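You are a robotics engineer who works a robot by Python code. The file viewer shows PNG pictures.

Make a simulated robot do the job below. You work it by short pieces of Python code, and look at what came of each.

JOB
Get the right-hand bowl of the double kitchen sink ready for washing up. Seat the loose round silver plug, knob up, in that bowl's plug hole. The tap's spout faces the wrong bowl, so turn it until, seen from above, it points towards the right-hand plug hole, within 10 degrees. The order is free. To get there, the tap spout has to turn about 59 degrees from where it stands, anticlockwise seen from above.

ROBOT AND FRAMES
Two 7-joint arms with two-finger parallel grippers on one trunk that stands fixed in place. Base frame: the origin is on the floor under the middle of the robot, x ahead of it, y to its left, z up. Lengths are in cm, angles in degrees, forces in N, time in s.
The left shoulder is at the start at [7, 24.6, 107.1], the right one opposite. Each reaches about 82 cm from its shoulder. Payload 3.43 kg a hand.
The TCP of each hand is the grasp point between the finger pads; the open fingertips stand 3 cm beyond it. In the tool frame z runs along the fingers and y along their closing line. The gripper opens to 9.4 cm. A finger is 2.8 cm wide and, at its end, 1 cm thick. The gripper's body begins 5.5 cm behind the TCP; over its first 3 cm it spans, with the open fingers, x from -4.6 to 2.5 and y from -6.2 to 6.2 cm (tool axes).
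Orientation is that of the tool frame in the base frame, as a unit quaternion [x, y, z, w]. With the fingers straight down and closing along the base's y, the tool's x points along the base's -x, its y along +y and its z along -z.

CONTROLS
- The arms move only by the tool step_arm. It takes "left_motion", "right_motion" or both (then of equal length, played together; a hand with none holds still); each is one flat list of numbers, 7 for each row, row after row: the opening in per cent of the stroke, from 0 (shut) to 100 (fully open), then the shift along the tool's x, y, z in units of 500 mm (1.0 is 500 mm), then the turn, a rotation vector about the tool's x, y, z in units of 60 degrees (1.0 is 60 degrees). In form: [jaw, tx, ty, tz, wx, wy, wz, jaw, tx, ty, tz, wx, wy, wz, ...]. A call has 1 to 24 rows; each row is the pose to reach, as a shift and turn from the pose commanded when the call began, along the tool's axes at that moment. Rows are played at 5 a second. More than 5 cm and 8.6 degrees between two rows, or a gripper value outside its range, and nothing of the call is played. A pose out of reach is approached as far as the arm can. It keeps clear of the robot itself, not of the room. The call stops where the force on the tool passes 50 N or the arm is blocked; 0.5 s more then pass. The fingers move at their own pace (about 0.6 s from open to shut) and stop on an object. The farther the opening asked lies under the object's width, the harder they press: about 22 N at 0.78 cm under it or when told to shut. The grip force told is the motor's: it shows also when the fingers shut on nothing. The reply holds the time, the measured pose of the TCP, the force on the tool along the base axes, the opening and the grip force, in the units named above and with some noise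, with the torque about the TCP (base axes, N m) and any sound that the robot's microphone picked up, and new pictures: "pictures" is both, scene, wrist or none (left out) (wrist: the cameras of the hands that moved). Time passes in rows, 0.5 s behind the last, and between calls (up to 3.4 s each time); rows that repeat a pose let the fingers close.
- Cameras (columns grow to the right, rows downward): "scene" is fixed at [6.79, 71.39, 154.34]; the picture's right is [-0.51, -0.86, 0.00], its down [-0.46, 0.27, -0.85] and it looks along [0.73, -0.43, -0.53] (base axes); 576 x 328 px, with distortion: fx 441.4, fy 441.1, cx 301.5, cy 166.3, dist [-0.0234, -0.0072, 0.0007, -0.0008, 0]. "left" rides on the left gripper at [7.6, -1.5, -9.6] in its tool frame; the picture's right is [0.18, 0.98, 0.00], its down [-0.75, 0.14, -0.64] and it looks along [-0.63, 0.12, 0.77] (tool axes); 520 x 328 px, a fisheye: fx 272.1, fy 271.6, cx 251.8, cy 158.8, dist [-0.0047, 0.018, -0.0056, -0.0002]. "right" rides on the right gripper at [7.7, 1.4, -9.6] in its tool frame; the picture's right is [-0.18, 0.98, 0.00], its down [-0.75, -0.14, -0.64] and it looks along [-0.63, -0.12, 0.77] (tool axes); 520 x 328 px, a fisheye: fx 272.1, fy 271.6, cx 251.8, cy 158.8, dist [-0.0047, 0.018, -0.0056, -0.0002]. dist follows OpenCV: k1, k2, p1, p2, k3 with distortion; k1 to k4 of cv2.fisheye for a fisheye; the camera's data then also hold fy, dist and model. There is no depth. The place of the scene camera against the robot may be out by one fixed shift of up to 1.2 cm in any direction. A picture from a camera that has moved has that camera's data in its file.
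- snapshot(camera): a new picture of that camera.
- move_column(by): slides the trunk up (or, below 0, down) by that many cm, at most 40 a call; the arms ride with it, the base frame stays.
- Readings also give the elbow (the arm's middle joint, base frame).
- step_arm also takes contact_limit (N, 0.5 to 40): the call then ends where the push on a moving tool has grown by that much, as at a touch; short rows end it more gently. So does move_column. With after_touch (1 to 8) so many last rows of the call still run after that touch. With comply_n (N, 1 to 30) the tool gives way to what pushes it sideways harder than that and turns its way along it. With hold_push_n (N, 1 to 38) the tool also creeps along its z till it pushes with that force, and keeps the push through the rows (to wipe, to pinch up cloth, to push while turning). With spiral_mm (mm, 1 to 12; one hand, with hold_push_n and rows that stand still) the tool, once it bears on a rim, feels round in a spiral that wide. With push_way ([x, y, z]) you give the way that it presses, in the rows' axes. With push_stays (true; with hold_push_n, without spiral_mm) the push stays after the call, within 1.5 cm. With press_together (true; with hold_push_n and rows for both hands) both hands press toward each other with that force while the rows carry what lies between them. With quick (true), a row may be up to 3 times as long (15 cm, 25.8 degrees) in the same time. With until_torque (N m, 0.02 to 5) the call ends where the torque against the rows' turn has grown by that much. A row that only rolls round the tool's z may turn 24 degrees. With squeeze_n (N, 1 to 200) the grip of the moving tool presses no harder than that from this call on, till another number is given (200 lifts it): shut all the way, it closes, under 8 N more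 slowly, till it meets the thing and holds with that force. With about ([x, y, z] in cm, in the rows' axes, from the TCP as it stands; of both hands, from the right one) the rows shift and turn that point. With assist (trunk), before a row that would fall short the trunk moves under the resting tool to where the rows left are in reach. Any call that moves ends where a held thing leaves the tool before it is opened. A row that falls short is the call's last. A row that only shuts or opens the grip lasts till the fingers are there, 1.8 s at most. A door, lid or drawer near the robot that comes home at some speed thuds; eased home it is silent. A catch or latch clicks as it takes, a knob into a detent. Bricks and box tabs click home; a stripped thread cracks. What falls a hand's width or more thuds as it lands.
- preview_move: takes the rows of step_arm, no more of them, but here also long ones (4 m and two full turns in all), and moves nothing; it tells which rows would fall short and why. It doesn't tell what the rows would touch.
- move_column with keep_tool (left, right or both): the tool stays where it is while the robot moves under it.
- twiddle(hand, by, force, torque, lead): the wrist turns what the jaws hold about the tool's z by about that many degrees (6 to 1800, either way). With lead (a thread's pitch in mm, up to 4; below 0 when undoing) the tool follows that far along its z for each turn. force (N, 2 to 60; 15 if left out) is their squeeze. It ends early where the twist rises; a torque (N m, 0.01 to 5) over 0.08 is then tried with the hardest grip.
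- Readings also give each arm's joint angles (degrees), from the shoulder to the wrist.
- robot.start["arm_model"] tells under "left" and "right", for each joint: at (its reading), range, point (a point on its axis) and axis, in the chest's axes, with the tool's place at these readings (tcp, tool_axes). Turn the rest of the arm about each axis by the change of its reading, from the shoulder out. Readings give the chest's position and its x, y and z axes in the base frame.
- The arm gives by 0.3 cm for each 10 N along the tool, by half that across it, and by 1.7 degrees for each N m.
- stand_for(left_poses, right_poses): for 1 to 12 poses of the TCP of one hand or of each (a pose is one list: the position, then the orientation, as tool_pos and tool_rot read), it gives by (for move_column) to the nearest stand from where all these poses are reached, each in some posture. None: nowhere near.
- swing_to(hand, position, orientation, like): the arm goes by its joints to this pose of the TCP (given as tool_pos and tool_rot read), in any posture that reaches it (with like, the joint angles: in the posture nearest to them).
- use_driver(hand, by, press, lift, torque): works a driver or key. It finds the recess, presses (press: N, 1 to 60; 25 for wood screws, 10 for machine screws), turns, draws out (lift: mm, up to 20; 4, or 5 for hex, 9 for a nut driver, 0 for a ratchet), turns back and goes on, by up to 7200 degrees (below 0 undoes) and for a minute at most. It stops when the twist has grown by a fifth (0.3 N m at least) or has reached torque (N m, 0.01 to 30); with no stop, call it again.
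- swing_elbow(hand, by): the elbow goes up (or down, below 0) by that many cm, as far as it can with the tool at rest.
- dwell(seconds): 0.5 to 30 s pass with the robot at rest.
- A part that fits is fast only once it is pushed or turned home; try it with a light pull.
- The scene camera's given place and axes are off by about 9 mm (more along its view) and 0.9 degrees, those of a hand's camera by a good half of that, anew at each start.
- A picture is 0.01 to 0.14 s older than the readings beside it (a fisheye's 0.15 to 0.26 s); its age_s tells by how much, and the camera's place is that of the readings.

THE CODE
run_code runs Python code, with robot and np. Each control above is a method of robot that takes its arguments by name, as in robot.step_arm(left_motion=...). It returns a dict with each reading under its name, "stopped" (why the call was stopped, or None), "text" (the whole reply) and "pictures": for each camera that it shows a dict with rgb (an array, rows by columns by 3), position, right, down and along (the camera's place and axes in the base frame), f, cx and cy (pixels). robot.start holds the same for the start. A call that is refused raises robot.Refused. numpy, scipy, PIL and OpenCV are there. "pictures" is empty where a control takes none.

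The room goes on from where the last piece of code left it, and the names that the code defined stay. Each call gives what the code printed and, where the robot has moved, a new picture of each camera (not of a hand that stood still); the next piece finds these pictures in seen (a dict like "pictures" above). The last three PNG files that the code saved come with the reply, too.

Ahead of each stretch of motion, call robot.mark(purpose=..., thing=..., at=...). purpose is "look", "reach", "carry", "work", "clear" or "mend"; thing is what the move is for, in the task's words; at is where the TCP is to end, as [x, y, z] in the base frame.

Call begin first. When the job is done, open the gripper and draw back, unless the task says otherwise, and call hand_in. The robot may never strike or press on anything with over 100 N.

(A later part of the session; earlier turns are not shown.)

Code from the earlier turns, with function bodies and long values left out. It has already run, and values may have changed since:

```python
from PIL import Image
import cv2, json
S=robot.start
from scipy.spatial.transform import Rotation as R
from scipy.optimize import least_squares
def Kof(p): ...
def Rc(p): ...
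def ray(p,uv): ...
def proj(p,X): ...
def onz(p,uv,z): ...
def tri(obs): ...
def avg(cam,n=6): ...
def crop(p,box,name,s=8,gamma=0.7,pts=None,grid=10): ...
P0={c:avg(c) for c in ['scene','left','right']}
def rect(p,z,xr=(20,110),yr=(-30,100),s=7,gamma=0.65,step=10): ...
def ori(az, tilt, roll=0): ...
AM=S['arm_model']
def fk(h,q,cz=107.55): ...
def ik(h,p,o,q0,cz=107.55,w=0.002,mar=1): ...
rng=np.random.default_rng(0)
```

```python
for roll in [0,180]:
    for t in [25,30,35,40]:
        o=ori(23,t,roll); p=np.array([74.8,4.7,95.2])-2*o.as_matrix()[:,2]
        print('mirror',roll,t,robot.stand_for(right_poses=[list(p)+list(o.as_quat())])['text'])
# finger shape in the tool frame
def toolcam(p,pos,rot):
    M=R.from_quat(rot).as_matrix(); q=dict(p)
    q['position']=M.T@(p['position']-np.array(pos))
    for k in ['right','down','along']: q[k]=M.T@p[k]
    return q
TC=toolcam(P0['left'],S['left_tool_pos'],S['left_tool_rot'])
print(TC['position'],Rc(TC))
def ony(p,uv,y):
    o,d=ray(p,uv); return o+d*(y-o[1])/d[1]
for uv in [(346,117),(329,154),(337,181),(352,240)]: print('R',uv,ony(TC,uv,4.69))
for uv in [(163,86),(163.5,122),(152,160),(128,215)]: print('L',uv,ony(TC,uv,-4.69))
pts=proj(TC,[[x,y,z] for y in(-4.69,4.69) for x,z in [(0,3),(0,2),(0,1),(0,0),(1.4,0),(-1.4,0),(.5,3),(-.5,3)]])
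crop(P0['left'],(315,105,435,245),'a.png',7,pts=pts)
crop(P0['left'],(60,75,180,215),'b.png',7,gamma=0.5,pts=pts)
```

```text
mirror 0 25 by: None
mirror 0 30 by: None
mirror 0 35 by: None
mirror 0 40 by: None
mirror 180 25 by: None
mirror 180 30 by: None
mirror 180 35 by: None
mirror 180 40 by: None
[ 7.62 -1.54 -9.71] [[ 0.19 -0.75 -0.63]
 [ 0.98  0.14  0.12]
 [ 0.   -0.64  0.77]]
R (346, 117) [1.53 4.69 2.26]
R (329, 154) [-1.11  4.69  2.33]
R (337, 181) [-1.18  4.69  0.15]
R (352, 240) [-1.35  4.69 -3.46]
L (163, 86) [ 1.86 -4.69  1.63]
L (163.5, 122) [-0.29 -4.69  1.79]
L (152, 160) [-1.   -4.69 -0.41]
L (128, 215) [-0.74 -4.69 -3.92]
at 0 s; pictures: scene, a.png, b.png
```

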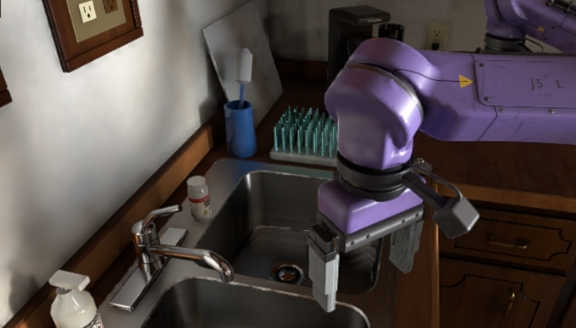

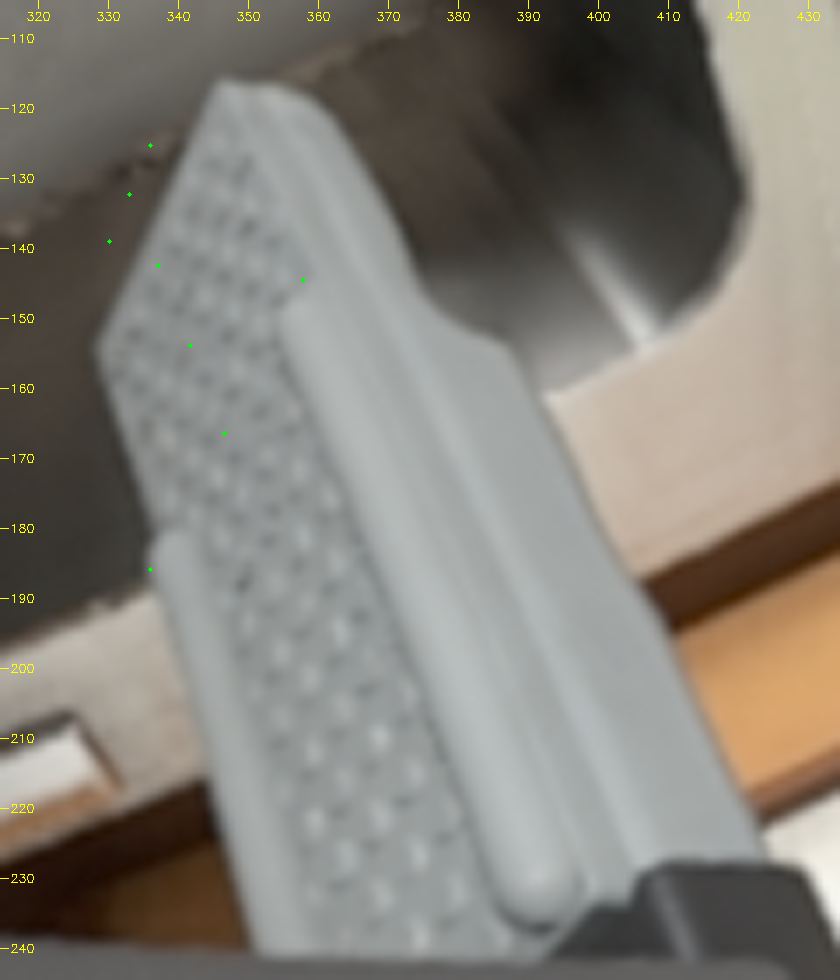

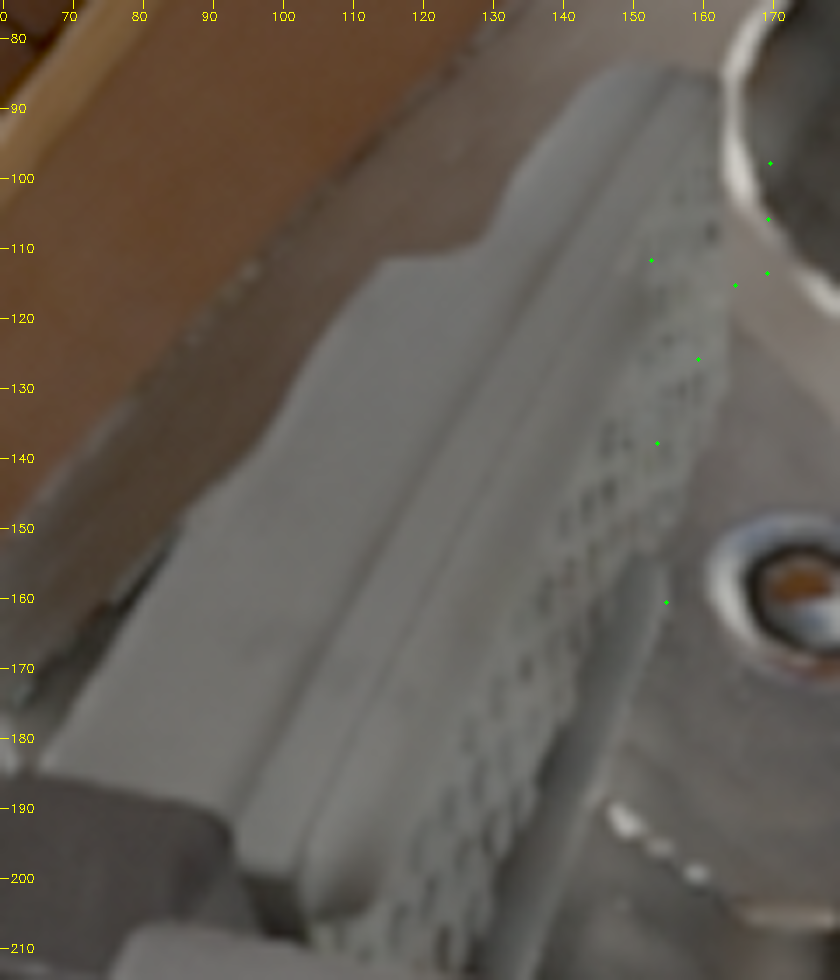

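```python
from scipy.spatial.transform import Slerp
from scipy.interpolate import PchipInterpolator
last=dict(S)
def cur(h): return np.array(last[h+'_tool_pos'],float),R.from_quat(last[h+'_tool_rot'])
def mkpath(h,wps,jaw0=None,n=None,vmax=3.5,wmax=7.5,start=None):
    # wps: list of (pos,rot,jaw%) ; smooth path through them
    p0,o0=start or cur(h); j0=jaw0 if jaw0 is not None else JAW[h]
    Ps=np.array([p0]+[np.array(w[0],float) for w in wps]);Os=[o0]+[w[1] for w in wps];Js=[j0]+[w[2] for w in wps]
    d=[max(np.linalg.norm(Ps[i+1]-Ps[i])/vmax,np.degrees((Os[i].inv()*Os[i+1]).magnitude())/wmax,1e-3) for i in range(len(wps))]
    t=np.r_[0,np.cumsum(d)]; n=n or max(1,int(np.ceil(t[-1])))
    ts=np.linspace(0,t[-1],n+1)[1:]; ts[-1]=t[-1]
    return list(zip(PchipInterpolator(t,Ps)(ts),Slerp(t,R.concatenate(Os))(ts),np.interp(ts,t,Js)))
def rows(h,path):
    p0,o0=cur(h);out=[]
    for p,o,j in path: out+=[float(j)]+list(o0.inv().apply(np.array(p)-p0)/50)+list(np.degrees((o0.inv()*o).as_rotvec())/60)
    return [float(x) for x in out]
JAW={'left':100,'right':100}
def show(r):
    global last
    last.update({k:v for k,v in r.items() if k!='pictures'}); print(r['text'])
def pv(**k):
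    try: print(robot.preview_move(**k)['text'])
    except robot.Refused as e: print('refused',e)
for t in [30,35,40,45]:
    o=ori(23,t,0); p=np.array([74.8,4.7,95.2])-2*o.as_matrix()[:,2]
    print('mirror',t); pv(right_motion=rows('right',mkpath('right',[(p,o,100)],n=10)))
for t in [35,40,45]:
    o=ori(9,t,0); p=np.array([74.6,35.6,77.5])-2*o.as_matrix()[:,2]
    print('hole',t); pv(left_motion=rows('left',mkpath('left',[(p+[-5,0,25],o,100),(p,o,100)],n=20)))
```

```text
mirror 30
right hand would fall short: row 10 (row 10: joint 2 at its end (1 is at the shoulder); short by 2.9 cm and 4.0 degrees; no clear posture reaches the last pose from here; it does with the tool turned by [12.0, -28.0, 0.0] degrees about the base axes; with assist the robot looks for a place from which the rows are in reach)
mirror 35
every row is in reach
mirror 40
every row is in reach
mirror 45
every row is in reach
hole 35
every row is in reach
hole 40
every row is in reach
hole 45
every row is in reach
at 0 s; pictures: scene
```

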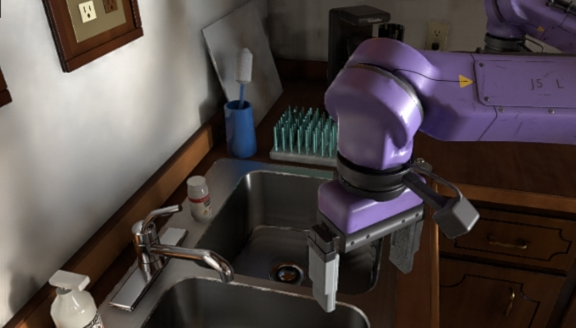

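```python
oG=ori(-23,37); uG=np.array([np.cos(np.radians(-23)),np.sin(np.radians(-23)),0])
knob=np.array([74.9,-4.5,95.2]); kt=np.array([0.5,0,1.9])
pG=knob-oG.apply(kt); pA=pG-8*uG+[0,0,9]
print(pG,pA)
pl=mkpath('left',[(pA,oG,55)],n=20)
pr=mkpath('right',[([60,-23,119],ori(65,15),100)],n=11); pr+= [pr[-1]]*9
pv(left_motion=rows('left',pl),right_motion=rows('right',pr))
pv(left_motion=rows('left',pl+[(pG+[0,0,3],oG,55),(pG+0.7*uG,oG,55),(pG+[0,0,5],oG,55)]),right_motion=rows('right',pr+[pr[-1]]*3))
```

```text
[74.22 -4.21 97.02] [ 66.85  -1.08 106.02]
left hand would fall short: row 3, 4, 5, 6, 7, 8, 9, 10, 11, 12, 13, 14, 15, 16, 17, 18, 19, 20 (row 3: the arm would meet the robot's body; short by 1.0 cm and 1.0 degrees; the last pose is in reach with the trunk moved by 15.0 cm; with assist the robot looks for a place from which the rows are in reach)
left hand would fall short: row 3, 4, 5, 6, 7, 8, 9, 10, 11, 12, 13, 14, 15, 16, 17, 18, 19, 20, 21, 22, 23 (row 3: the arm would meet the robot's body; short by 1.0 cm and 1.0 degrees; the last pose is in reach with the trunk moved by 10.0 cm; with assist the robot looks for a place from which the rows are in reach)
at 0 s; pictures: scene
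```

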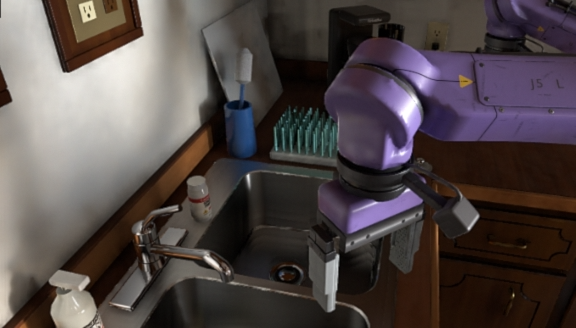

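```python
for via,ov in [([52,38,113],ori(0,15)),([58,36,111],ori(0,20)),([50,40,112],ori(0,5))]:
    pl=mkpath('left',[(via,ov,85),(pA,oG,55)],n=21)
    pr=mkpath('right',[([60,-23,119],ori(65,15),100)],n=11); pr+= [pr[-1]]*10
    print(via)
    pv(left_motion=rows('left',pl+[(pG+[0,0,3],oG,55),(pG+0.7*uG,oG,55),(pG+[0,0,5],oG,55)]),right_motion=rows('right',pr+[pr[-1]]*3))
```

```text
[52, 38, 113]
every row is in reach
[58, 36, 111]
every row is in reach
[50, 40, 112]
every row is in reach
at 0 s; pictures: scene
```

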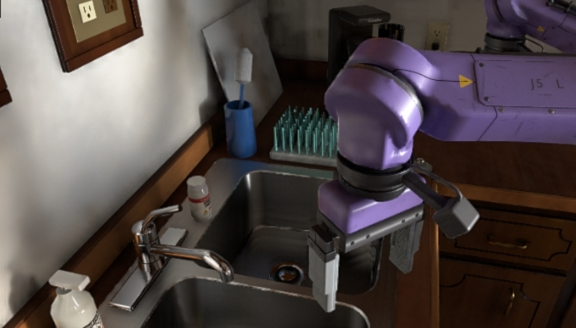

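```python
pl=mkpath('left',[([52,38,113],ori(0,15),85),(pA,oG,55)],n=21)
pr=mkpath('right',[([60,-23,119],ori(65,15),100)],n=9)
robot.mark(purpose='reach',thing='plug',at=[float(x) for x in pG])
show(robot.step_arm(left_motion=rows('left',pl[:9]),right_motion=rows('right',pr)))
VIEWS=[(P0,dict(S))]
def look(n=4):
    P={c:avg(c,n) for c in ['scene','left','right']}; VIEWS.append((P,dict(last))); return P
P1=look()
if last['stopped'] is None:
    show(robot.step_arm(left_motion=rows('left',pl[9:])))
    P2=look()
def big(p,name,g=0.7,pts=None): crop(p,(0,0,p['rgb'].shape[1],328),name,3,g,pts,grid=20)
big(P1['left'],'a.png');big(P2['left'],'b.png');big(P2['scene'],'c.png')
```

```text
clock: 3.2
left_tool_pos: [54.57, 34.83, 111.89]
left_tool_rot: [0.023, 0.988, -0.006, 0.154]
left_ft_force: [0.3, -0.8, 0.7]
left_wrist_torque: [-0.01, 0.0, 0.02]
left_opening: 7.7
left_finger_force: 0.1
left_joint angles: [157.2, -16.9, -34.9, 89.1, 60.6, -79.8, -16.5]
left_elbow: [20.06, 17.55, 132.14]
right_tool_pos: [59.71, -23.26, 118.83]
right_tool_rot: [-0.532, 0.837, 0.069, 0.111]
right_ft_force: [-0.4, 0.1, -0.3]
right_wrist_torque: [-0.02, -0.03, -0.02]
right_opening: 9.41
right_finger_force: 0.1
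right_joint angles: [141.4, 21.2, 38.9, 50.9, 10.4, -113.9, -12.3]
right_elbow: [26.23, -33.29, 127.13]
left joints allow a turn about the tool's z of: [230.0, -20.0]
right joints allow a turn about the tool's z of: [200.0, -210.0]
trunk travel left (down, up): [-65.1, 18.9]
chest position: [0.05, -0.05, 107.54]
chest axes: [[1.0, 0.0, -0.0001], [0.0, 1.0, -0.0001], [0.0001, 0.0001, 1.0]]
clock: 6.4
left_tool_pos: [66.84, -1.25, 106.04]
left_tool_rot: [0.186, 0.93, -0.064, 0.31]
left_ft_force: [0.1, 0.6, 0.5]
left_wrist_torque: [-0.04, 0.0, 0.01]
left_opening: 5.1
left_finger_force: 0.1
left_joint angles: [142.6, -15.7, 17.2, 66.1, 13.0, -42.9, 10.8]
left_elbow: [25.87, 16.06, 126.91]
right_tool_pos: [59.75, -23.26, 118.86]
right_tool_rot: [-0.532, 0.837, 0.07, 0.111]
right_ft_force: [-0.9, 0.7, -0.4]
right_wrist_torque: [0.02, -0.01, 0.0]
right_opening: 9.41
right_finger_force: 0.1
right_joint angles: [141.3, 21.2, 38.9, 50.8, 10.4, -114.0, -12.3]
right_elbow: [26.14, -33.38, 127.02]
left joints allow a turn about the tool's z of: [220.0, 0.0]
trunk travel left (down, up): [-65.1, 18.9]
chest position: [0.05, -0.06, 107.56]
chest axes: [[1.0, 0.0, -0.0001], [0.0, 1.0, 0.0], [0.0001, 0.0, 1.0]]
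at 6 s; pictures: scene, right, left, a.png, b.png, c.png
```

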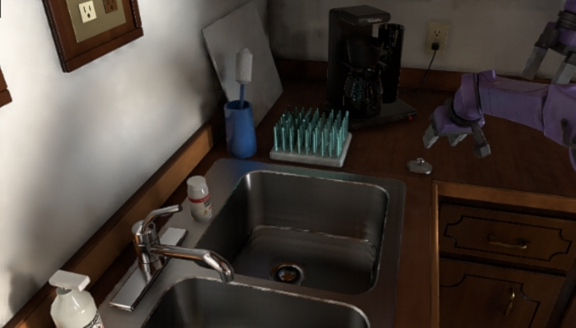

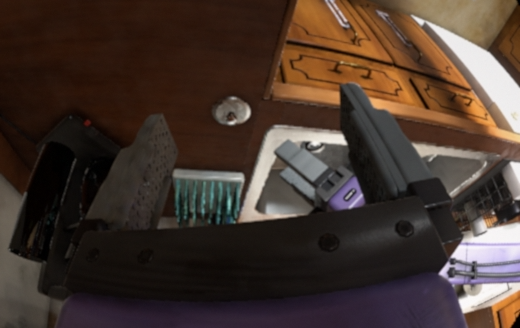

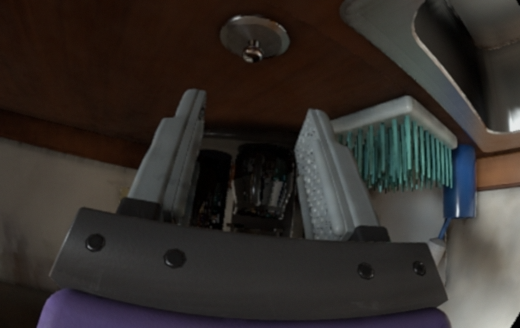

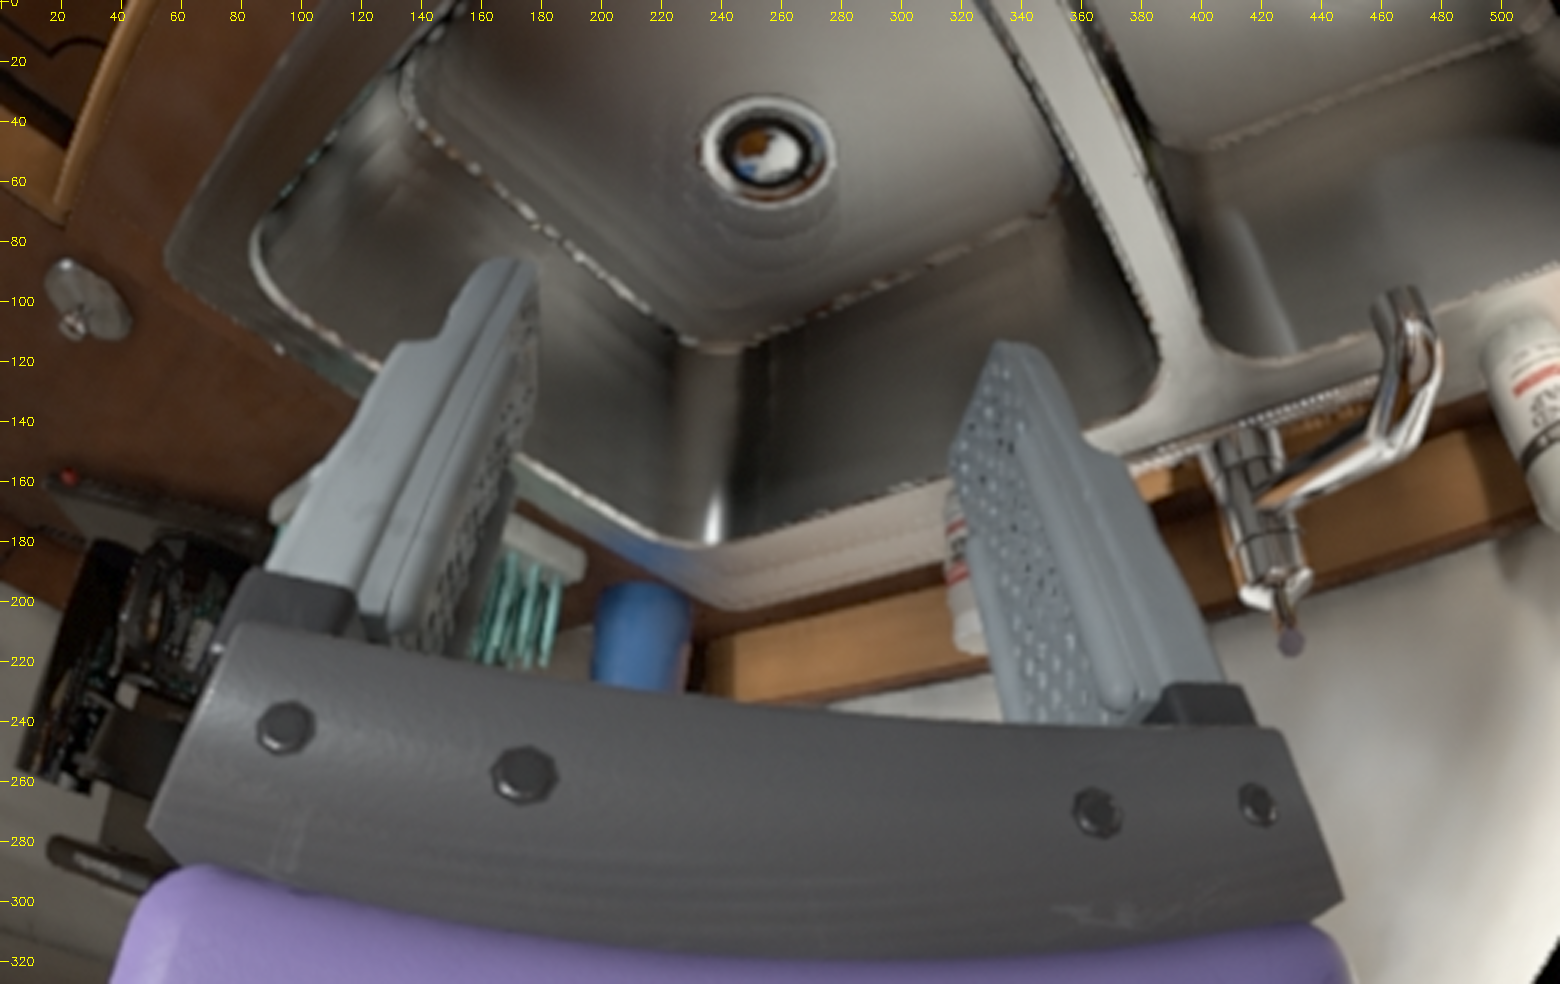

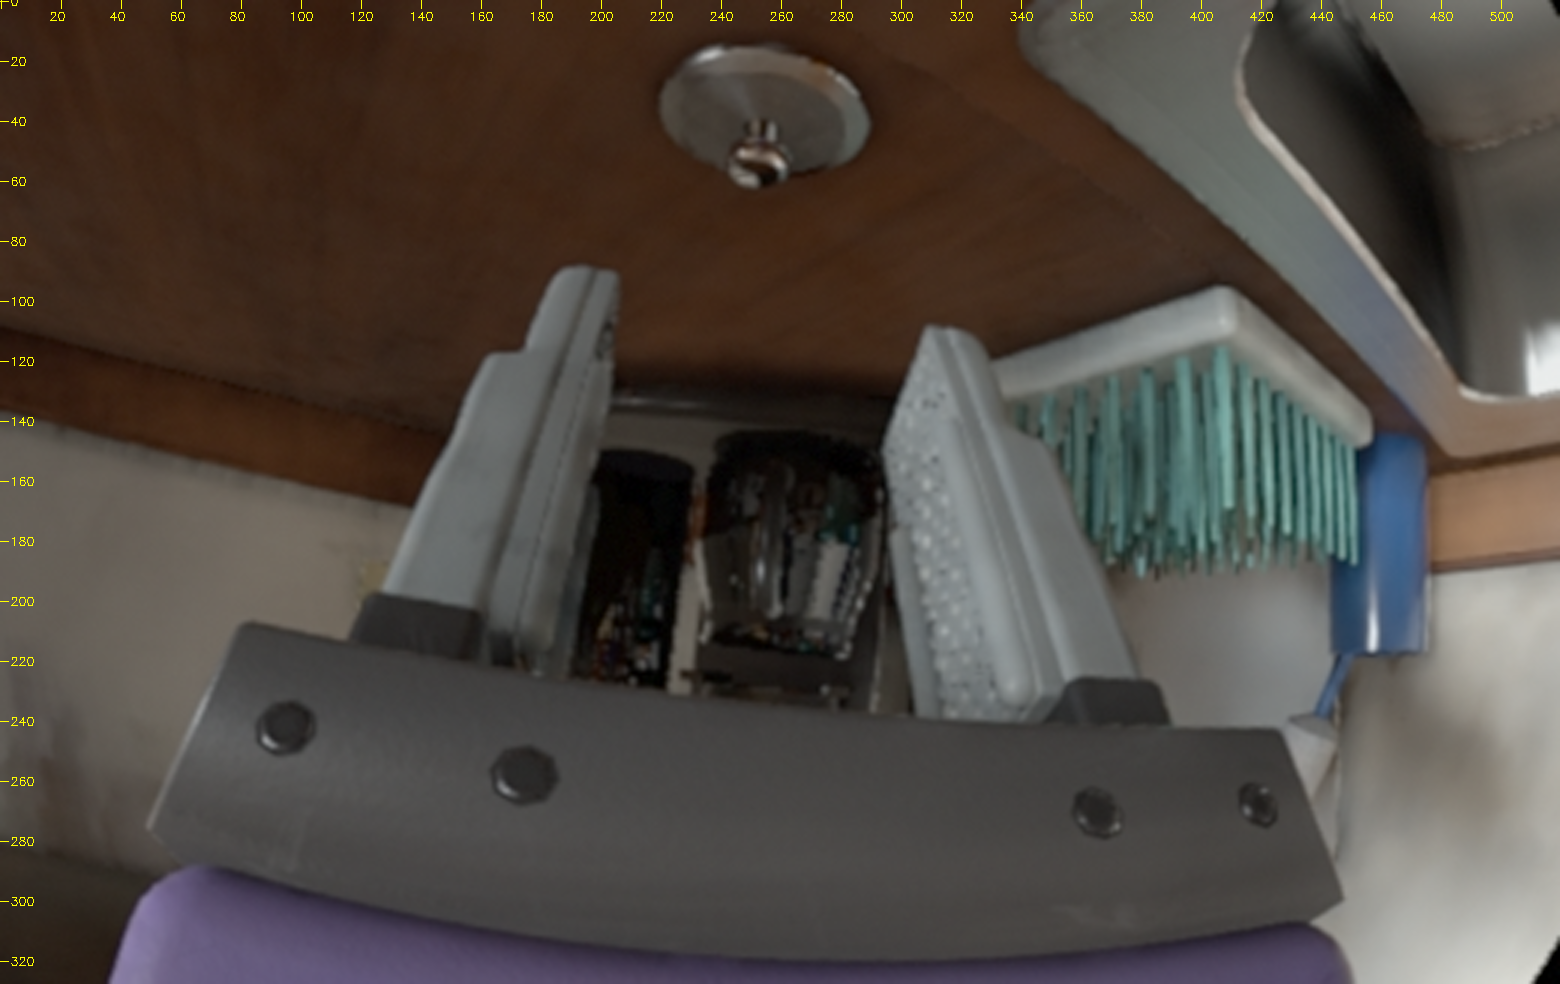

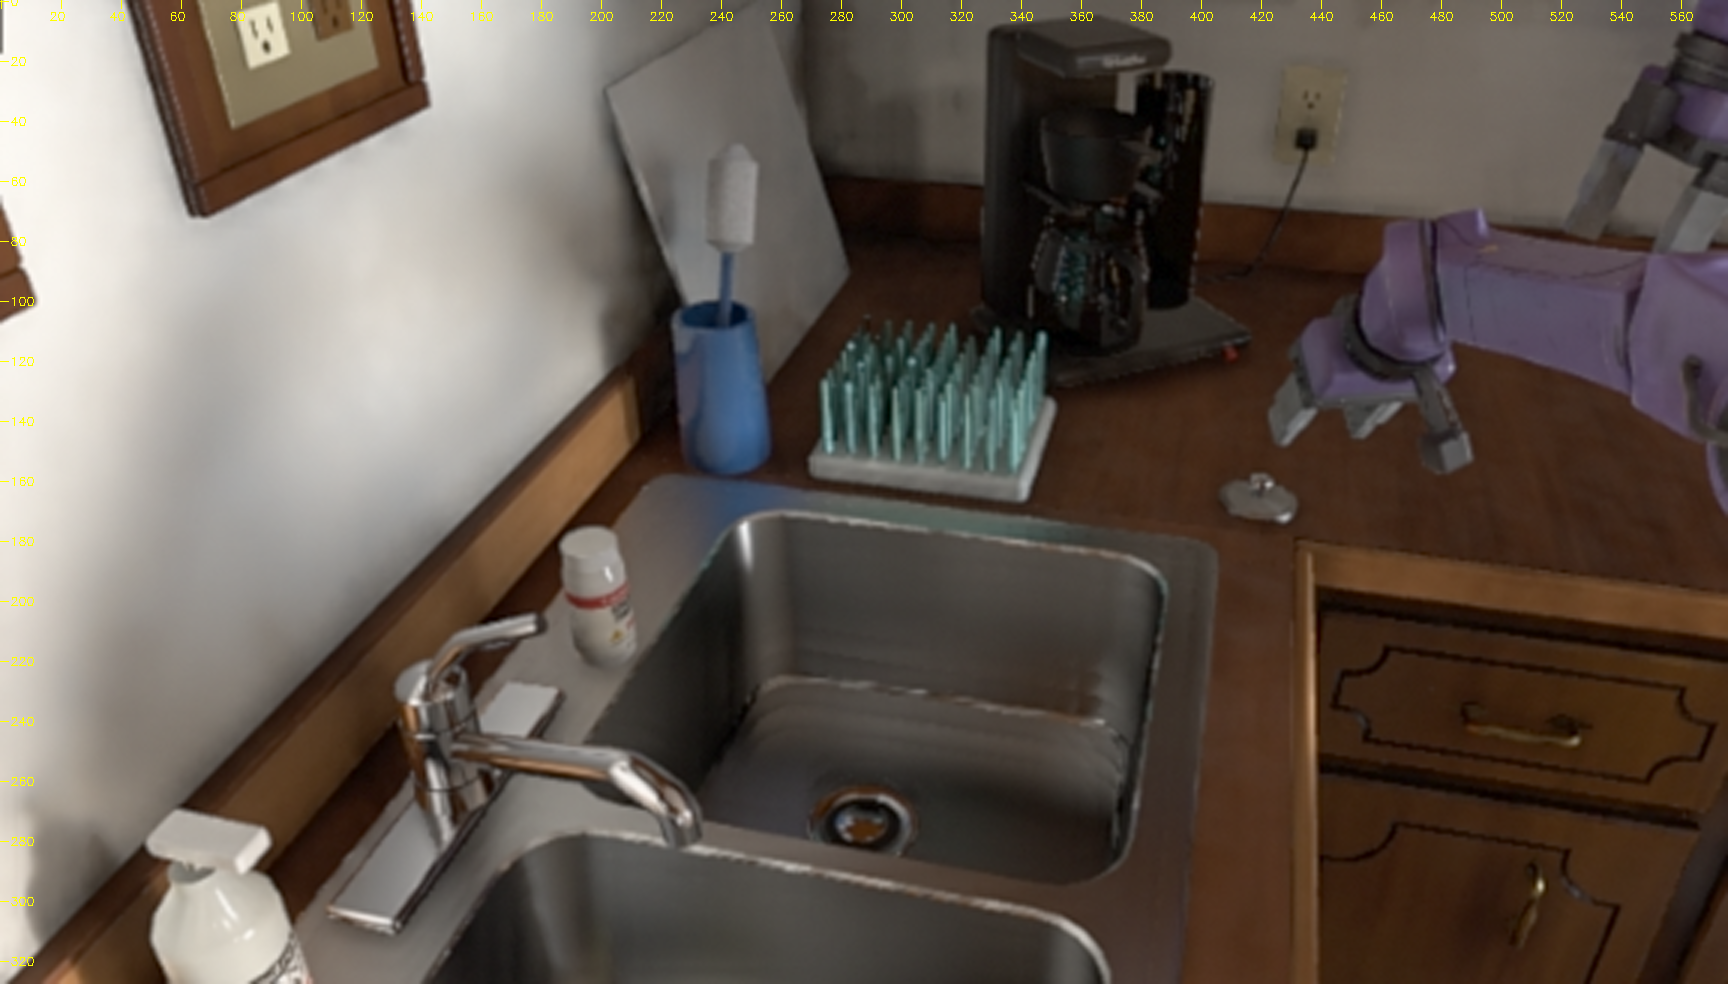

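```python
def tile(items,name,cols=3,s=10,half=22,gamma=0.55):
    ims=[]
    for it in items:
        p,(u,v)=it[:2]; pts=it[2] if len(it)>2 else None
        W=p['rgb'].shape[1]; x0=int(np.clip(round(u)-half,0,W-2*half)); y0=int(np.clip(round(v)-half,0,328-2*half))
        crop(p,(x0,y0,x0+2*half,y0+2*half),'/tmp/t.bmp',s,gamma,pts,grid=5 if s>=9 else 10); ims.append(np.array(Image.open('/tmp/t.bmp')))
    while len(ims)%cols: ims.append(np.zeros_like(ims[0]))
    Image.fromarray(np.vstack([np.hstack(ims[i:i+cols]) for i in range(0,len(ims),cols)])).save(name)
tile([(P1['left'],(29,100)),(P2['left'],(253,50)),(P2['scene'],(420,165)),(P1['right'],(231,112)),(P2['right'],(315,147)),(P0['right'],(417,78))],'a.png',s=12)
tile([(P1['left'],(255,50)),(P0['left'],(176,160)),(P2['scene'],(287,274)),(P2['left'],(200,108)),(P2['left'],(305,128)),(P1['left'],(325,133))],'b.png',half=27)
big(P2['right'],'c.png')
```

```text
at 6 s; pictures: a.png, b.png, c.png
```

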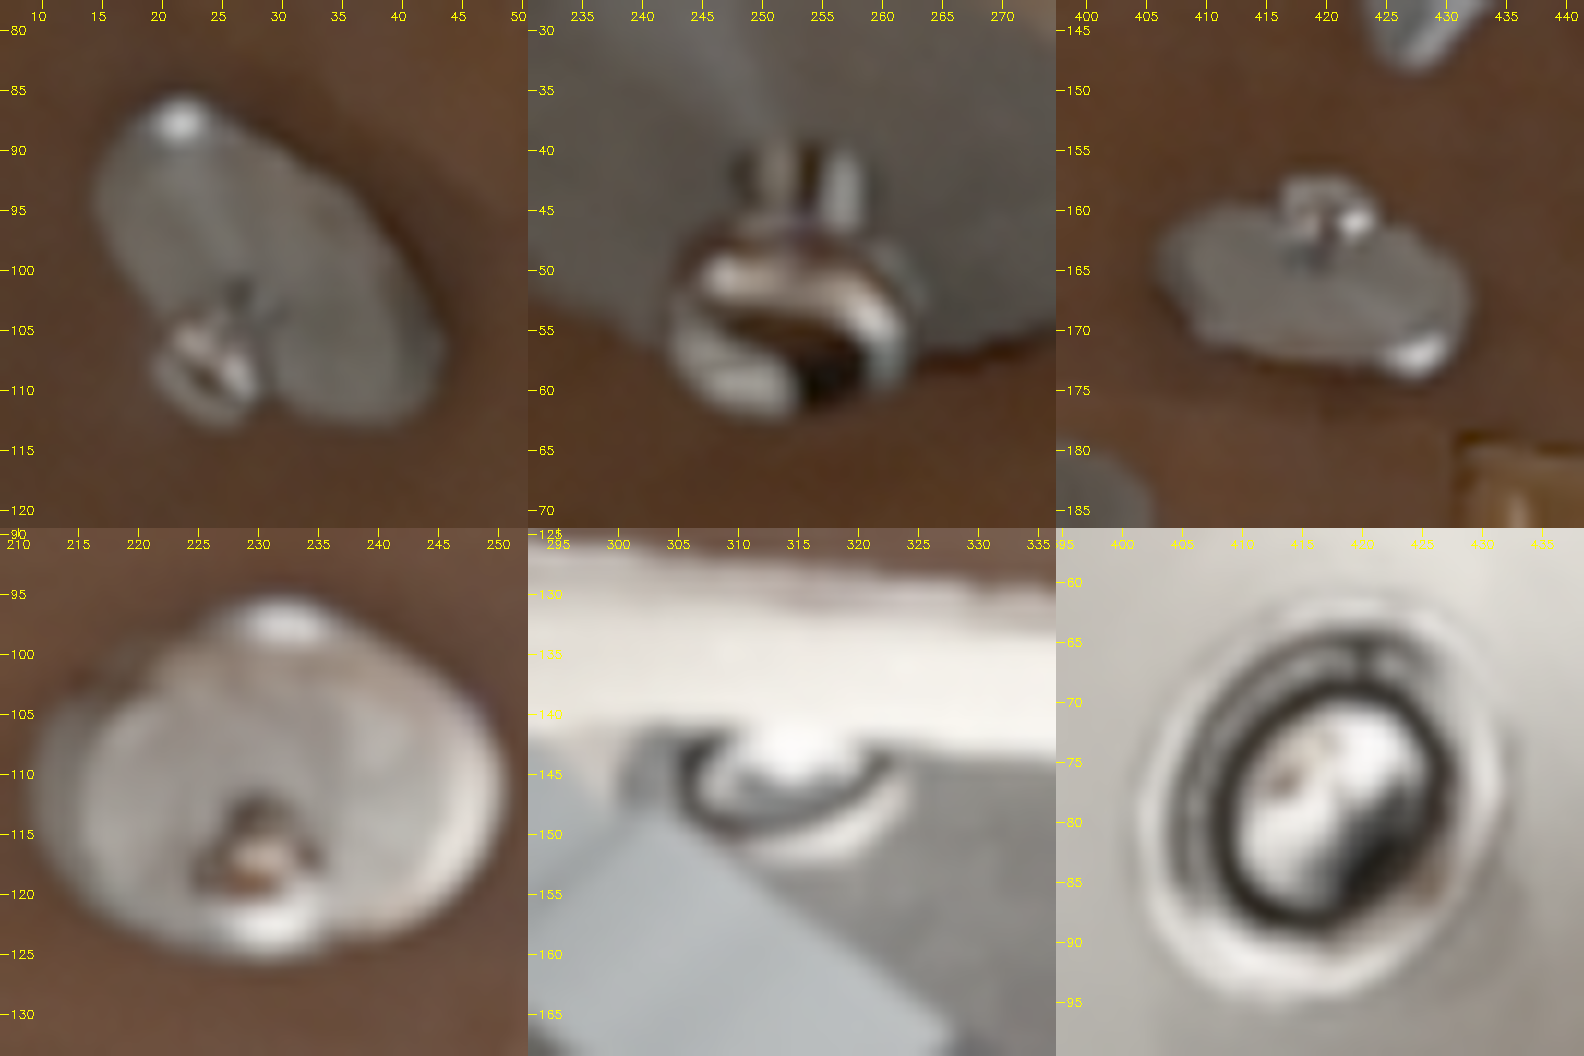

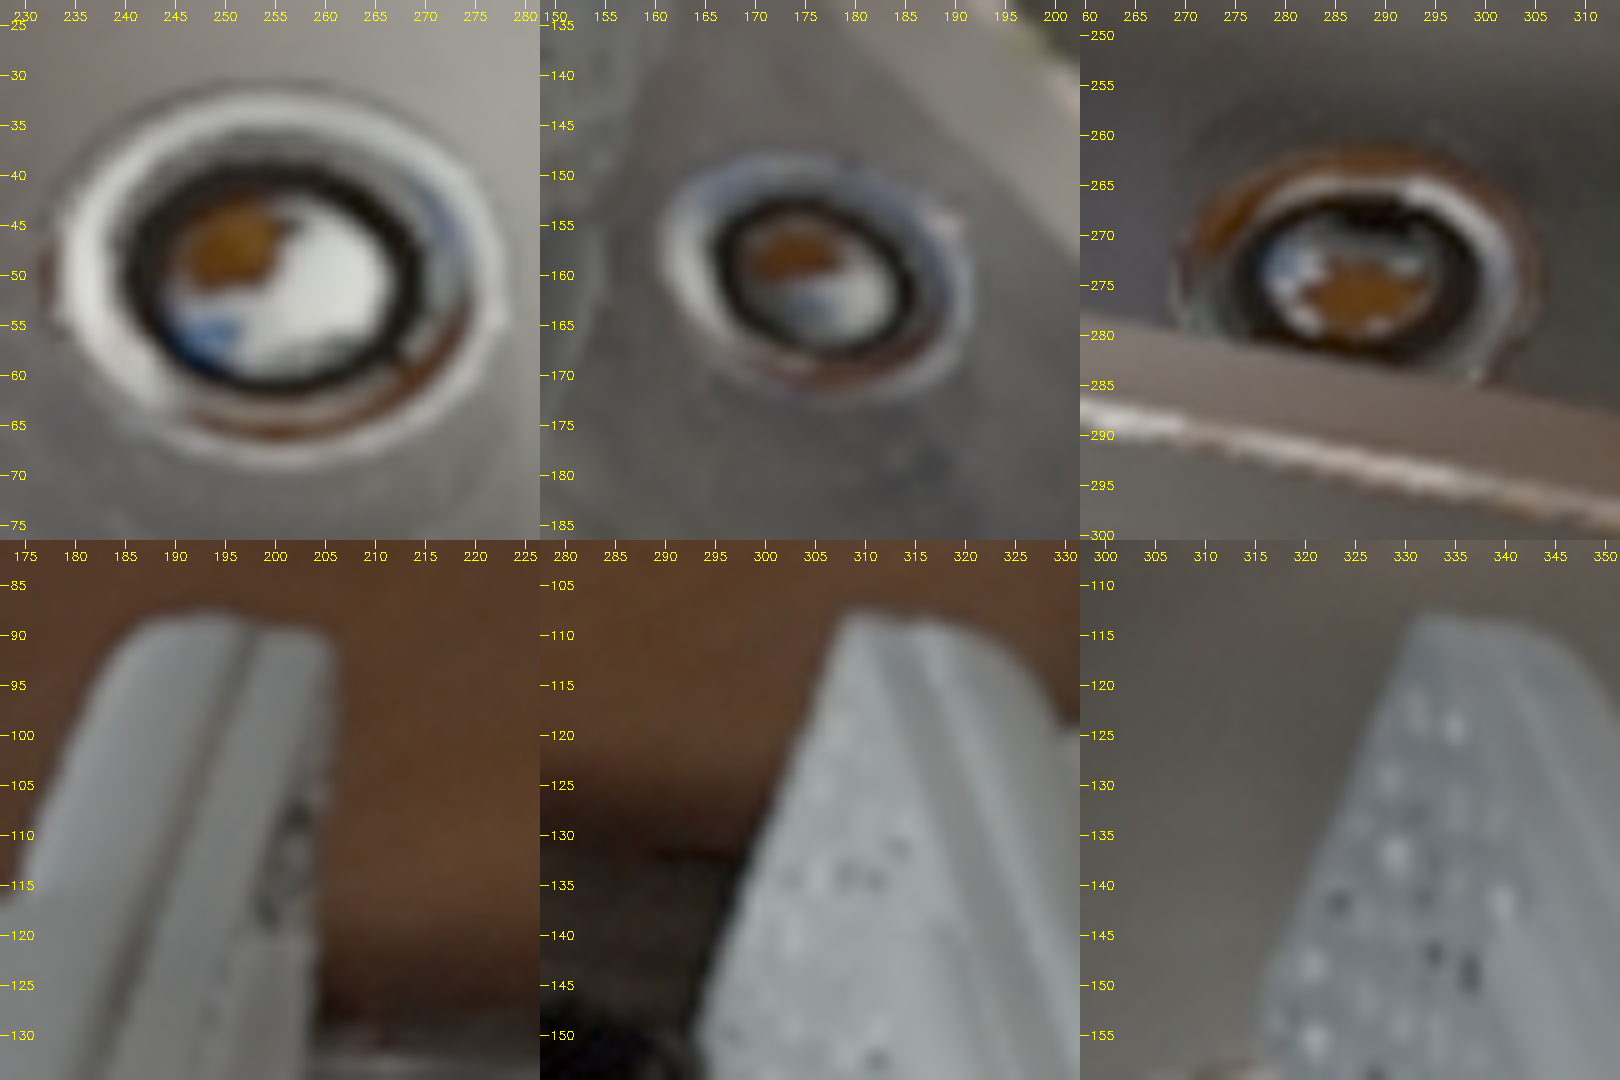

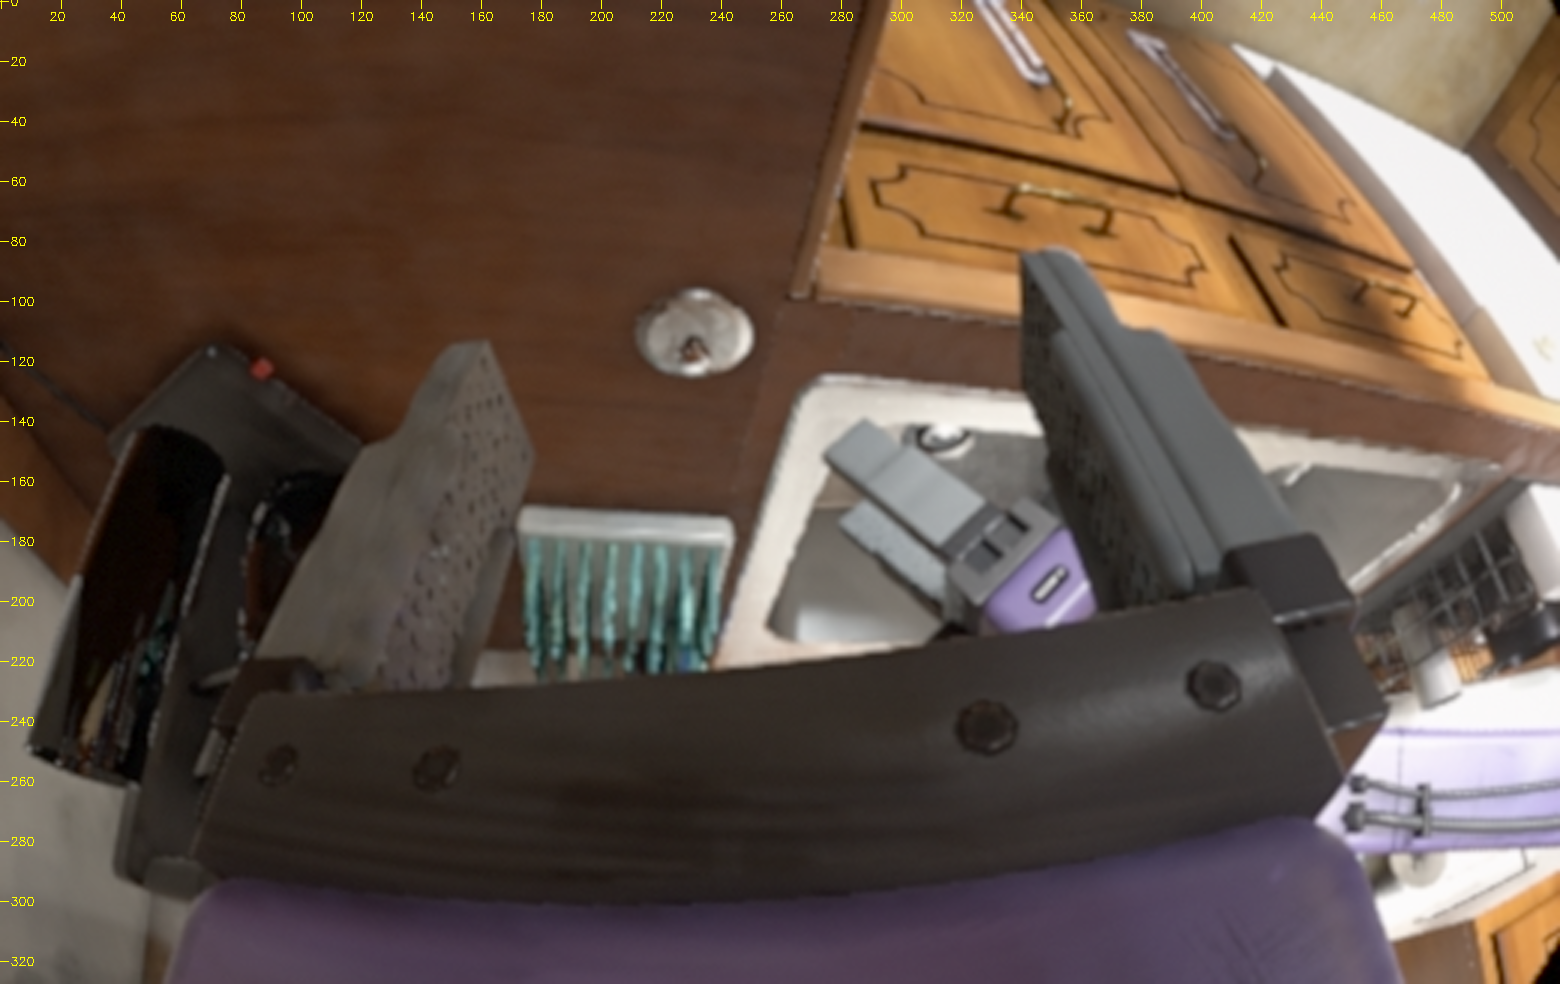

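```python
def fixcam(p,d):
    q=dict(p);M=Rc(p); U,_,Vt=np.linalg.svd(M); M=U@Vt
    q['position']=p['position']+M@d[:3]; M2=M@R.from_rotvec(np.radians(d[3:6])).as_matrix()
    q['right'],q['down'],q['along']=M2.T; return q
LM={'knob':[(0,'right',244.2,157,.8),(0,'left',18.3,188,.7),(2,'scene',420.1,160.2,.5),(1,'left',24,108,.5),(2,'left',252.3,54.2,.6),(1,'right',230.2,118.8,.8)],
'disc':[(0,'right',244.3,149.1,.7),(1,'left',28.7,99.9,.7),(2,'left',254.3,37.5,1.2),(2,'scene',418.7,166.6,.7),(1,'right',230.8,111,.7)],
'hole':[(0,'right',417.3,78.4,.5),(0,'left',175.8,160.4,.5),(1,'left',254.6,50.8,.5),(2,'scene',287.2,274.2,.6),(2,'right',314,143.5,1.2)],
'red':[(2,'scene',409.5,117.2,.8),(2,'right',87,122.5,.8),(1,'left',22.6,158.6,.8)],
'corner':[(0,'right',244,117.8,1),(2,'right',262.5,99.5,1),(2,'scene',431,178.8,1),(0,'left',17,165.5,1.2)],
'lever':[(2,'scene',179.8,207.3,.7),(1,'left',429.7,213.3,.7)],
'plate':[(2,'scene',131.5,307,1),(0,'left',325,208,1)]}
FO=[(0,'left',1,1,345.5,115.5),(0,'left',-1,1,328,154.5),(0,'left',1,-1,163,85.5),(1,'left',1,1,331.5,112.5),(1,'left',-1,1,315,153.5),(2,'left',1,1,308,107.3),(2,'left',-1,1,293,150),(2,'left',1,-1,206,89.8),(2,'right',-1,1,278.5,172.5)]
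FOR=[(0,'right',1,1,339.5,83.5),(0,'right',1,-1,161.5,112.7),(0,'right',-1,-1,178,152)]
CI={'scene':0,'left':1,'right':2}
def fcorner(st,h,sx,sy,g):
    return np.array(st[h+'_tool_pos'])+R.from_quat(st[h+'_tool_rot']).apply([sx*g[0],sy*(st[h+'_opening']/2+g[1]),g[2]])
def BA(verbose=True):
    names=list(LM); X0=[tri([(VIEWS[v][0][c],(u,w)) for v,c,u,w,s in LM[n]])[0] for n in names]
    nv=len(VIEWS)
    def f(x,pr=False):
        D=x[:18].reshape(3,6);g=x[18:21];E=x[21:21+nv*12].reshape(nv,2,6);X=x[21+nv*12:].reshape(-1,3)
        r=list(D[0]/[.7,.7,1.,.6,.6,.6])+list(D[1]/[.3,.3,.4,.35,.35,.35])+list(D[2]/[.3,.3,.4,.35,.35,.35])+list((g-[1.3,0,2.9])/[.15,.15,.3])+list((E/[.05,.05,.05,.08,.08,.08]).ravel())
        C={(v,c):fixcam(VIEWS[v][0][c],D[CI[c]]+(E[v,CI[c]-1] if c!='scene' else 0)) for v in range(nv) for c in CI}
        for n,Xi in zip(names,X):
            for v,c,u,w,s in LM[n]:
                e=proj(C[v,c],Xi)[0]-[u,w]; r+=list(e/s)
                if pr: print(n,v,c,e)
        for h,F in (('left',FO),('right',FOR)):
          for v,c,sx,sy,u,w in F:
            e=proj(fixcam(VIEWS[v][0][c],D[CI[c]]) if c==h else C[v,c],fcorner(VIEWS[v][1],h,sx,sy,g))[0]-[u,w]; r+=list(e/1.2)
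            if pr: print('f',h,v,c,sx,sy,e)
        return np.array(r)
    s=least_squares(f,np.r_[np.zeros(18),1.3,0,2.9,np.zeros(nv*12),np.ravel(X0)])
    if verbose: f(s.x,True)
    sd=np.sqrt(np.diag(np.linalg.inv(s.jac.T@s.jac)))
    global DC,GF,XL
    DC=s.x[:18].reshape(3,6);GF=s.x[18:21];XL=dict(zip(names,s.x[21+nv*12:].reshape(-1,3)))
    print(DC,GF,sd[18:21],s.cost)
    for n,e in zip(names,sd[21+nv*12:].reshape(-1,3)): print(n,XL[n],e)
def cam(v,c): return fixcam(VIEWS[v][0][c],DC[CI[c]])
BA()
for v in range(3): print(toolcam(VIEWS[v][0]['left'],VIEWS[v][1]['left_tool_pos'],VIEWS[v][1]['left_tool_rot'])['position'])
```

```text
knob 0 right [-0.39 -0.1 ]
knob 0 left [ 0.05 -0.04]
knob 2 scene [-0.22  0.07]
knob 1 left [-0.08  0.25]
knob 2 left [-0.03 -0.21]
knob 1 right [0.1 0.3]
disc 0 right [-0.14  0.04]
disc 1 left [0.17 0.05]
disc 2 left [0.28 0.26]
disc 2 scene [0.32 0.18]
disc 1 right [ 0.03 -0.02]
hole 0 right [-0.2  -0.29]
hole 0 left [-0.1  -0.15]
hole 1 left [0.16 0.07]
hole 2 scene [-0.21 -0.38]
hole 2 right [-0.34  0.68]
red 2 scene [-0.11 -0.37]
red 2 right [ 0.11 -0.2 ]
red 1 left [ 0.02 -0.02]
corner 0 right [0.23 0.34]
corner 2 right [ 0.14 -0.32]
corner 2 scene [0.82 0.4 ]
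corner 0 left [0.58 0.93]
lever 2 scene [0.05 0.4 ]
lever 1 left [-0.1   0.28]
plate 2 scene [-0.04 -0.16]
plate 0 left [ 0.06 -0.21]
f left 0 left 1 1 [0.42 0.13]
f left 0 left -1 1 [0.16 0.5 ]
f left 0 left 1 -1 [ 1.76 -1.28]
f left 1 left 1 1 [ 0.09 -0.07]
f left 1 left -1 1 [ 0.03 -0.82]
f left 2 left 1 1 [-0.6   0.54]
f left 2 left -1 1 [-0.5  -0.07]
f left 2 left 1 -1 [-1.56  0.42]
f left 2 right -1 1 [1.18 1.08]
f right 0 right 1 1 [-0.    0.11]
f right 0 right 1 -1 [-0.09  0.  ]
f right 0 right -1 -1 [ 0.1  -0.22]
[[-0.12  0.85  0.08 -0.05 -0.1   0.28]
 [-0.07 -0.17  0.46 -0.22  0.38 -0.14]
 [ 0.04  0.1   0.12 -0.18 -0.16 -0.3 ]] [1.39 0.06 2.77] [0.03 0.05 0.17] 11.756707996111812
knob [76.01 -4.92 93.73] [0.15 0.09 0.18]
disc [75.94 -4.9  91.77] [0.15 0.11 0.19]
hole [75.14 35.81 74.5 ] [0.23 0.16 0.34]
red [ 98.44 -21.79  92.95] [0.33 0.2  0.28]
corner [69.98 -3.68 91.64] [0.16 0.14 0.25]
lever [ 69.44  59.16 107.54] [0.29 0.28 0.24]
plate [66.14 71.08 92.83] [0.68 0.37 0.69]
[ 7.62 -1.54 -9.71]
[ 7.63 -1.52 -9.79]
[ 7.58 -1.43 -9.63]
at 6 s; pictures: none, as the robot has not moved
```

```python
c=cam(2,'left');k=XL['knob']
for z in [91.5,92,92.3,92.6,93,94.3]: print(z,proj(c,[k[0],k[1],z]))
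vG=np.cross([0,0,1],uG)
print(proj(c,[k+.95*vG,k-.95*vG,XL['disc']+3.5*vG,XL['disc']-3.5*vG]))
kt=np.array([0.6,0,2.05])
for t in [37,40,42]:
    o=ori(-23,t);p=k-o.apply(kt)
    print(t,p,ik('left',p,o,np.array(last['left_joint angles'])))
    pv(left_motion=rows('left',mkpath('left',[(p+.4*uG,o,50)],n=8)))
```

```text
91.5 [[254.91  36.08]]
92 [[254.35  39.9 ]]
92.3 [[254.01  42.24]]
92.6 [[253.66  44.6 ]]
93 [[253.19  47.81]]
94.3 [[251.62  58.64]]
[[262.18  55.7 ]
 [242.38  52.04]
 [289.3   44.83]
 [219.13  31.56]]
37 [75.32 -4.63 95.73] (array([ 99.62, -21.61,  16.94,  11.19,   1.48, -59.11,  17.72]), np.float64(0.27099000108754095))
left hand would fall short: row 8 (row 8: joint 2 at its end (1 is at the shoulder); short by 1.0 cm and 0.0 degrees; no clear posture reaches the last pose from here; it does with the tool turned by [-12.0, -28.0, 0.0] degrees about the base axes; with assist the robot looks for a place from which the rows are in reach)
40 [75.22 -4.59 95.69] (array([108.08, -21.5 ,   9.96,  26.49,   8.29, -46.92,  13.66]), np.float64(0.004258720165862914))
every row is in reach
42 [75.16 -4.56 95.66] (array([111.45, -21.36,   9.76,  33.05,   8.09, -40.49,  11.63]), np.float64(0.002332864968442124))
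every row is in reach
at 6 s; pictures: scene
```

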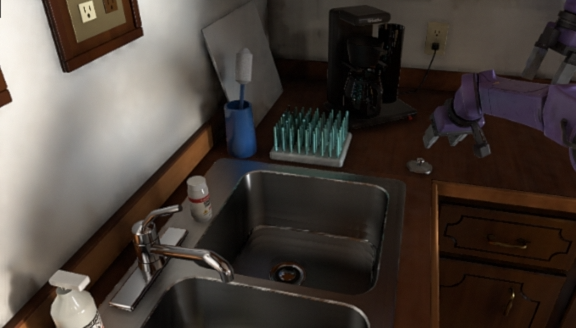

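```python
JAW['left']=55
oG=ori(-23,41); pG=k-oG.apply(kt)
def go(wps,h='left',n=None,vmax=3.5,wmax=7.5,**kw):
    path=mkpath(h,wps,n=n,vmax=vmax,wmax=wmax)
    r=robot.step_arm(**{h+'_motion':rows(h,path)},**kw); JAW[h]=wps[-1][2]
    last.update({k:v for k,v in r.items() if k!='pictures'})
    print('\n'.join(l for l in r['text'].split('\n') if not l.startswith(('right','chest axes','trunk'))), '\nstopped:',r['stopped'])
robot.mark(purpose='reach',thing='plug',at=[float(x) for x in pG])
go([(pG-1.3*uG+[0,0,1.8],oG,45)],vmax=2)
P3=look()
c=cam(3,'left')
crop(P3['left'],(170,40,340,170),'a.png',8,0.55,pts=proj(c,[XL['knob'],XL['disc']]+[fcorner(last,'left',a,b,GF) for a in(1,-1) for b in (1,-1)]))
tile([(P3['right'],(238,120),proj(cam(3,'right'),[XL['knob']]+[fcorner(last,'left',a,b,GF) for a in(1,-1) for b in (1,-1)])),(P3['scene'],(425,160))],'b.png',cols=2,half=38)
```

```text
clock: 8.3
left_tool_pos: [74.14, -4.0, 97.53]
left_tool_rot: [0.19, 0.918, -0.07, 0.341]
left_ft_force: [0.4, 0.4, 0.9]
left_wrist_torque: [0.02, 0.0, 0.01]
left_opening: 4.4
left_finger_force: 0.1
left_joint angles: [117.2, -19.3, 13.9, 40.1, 5.1, -40.3, 12.2]
left_elbow: [32.67, 14.52, 117.15]
left joints allow a turn about the tool's z of: [210.0, -30.0]
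chest position: [0.1, -0.08, 107.58] 
stopped: None
at 8 s; pictures: scene, left, a.png, b.png
```

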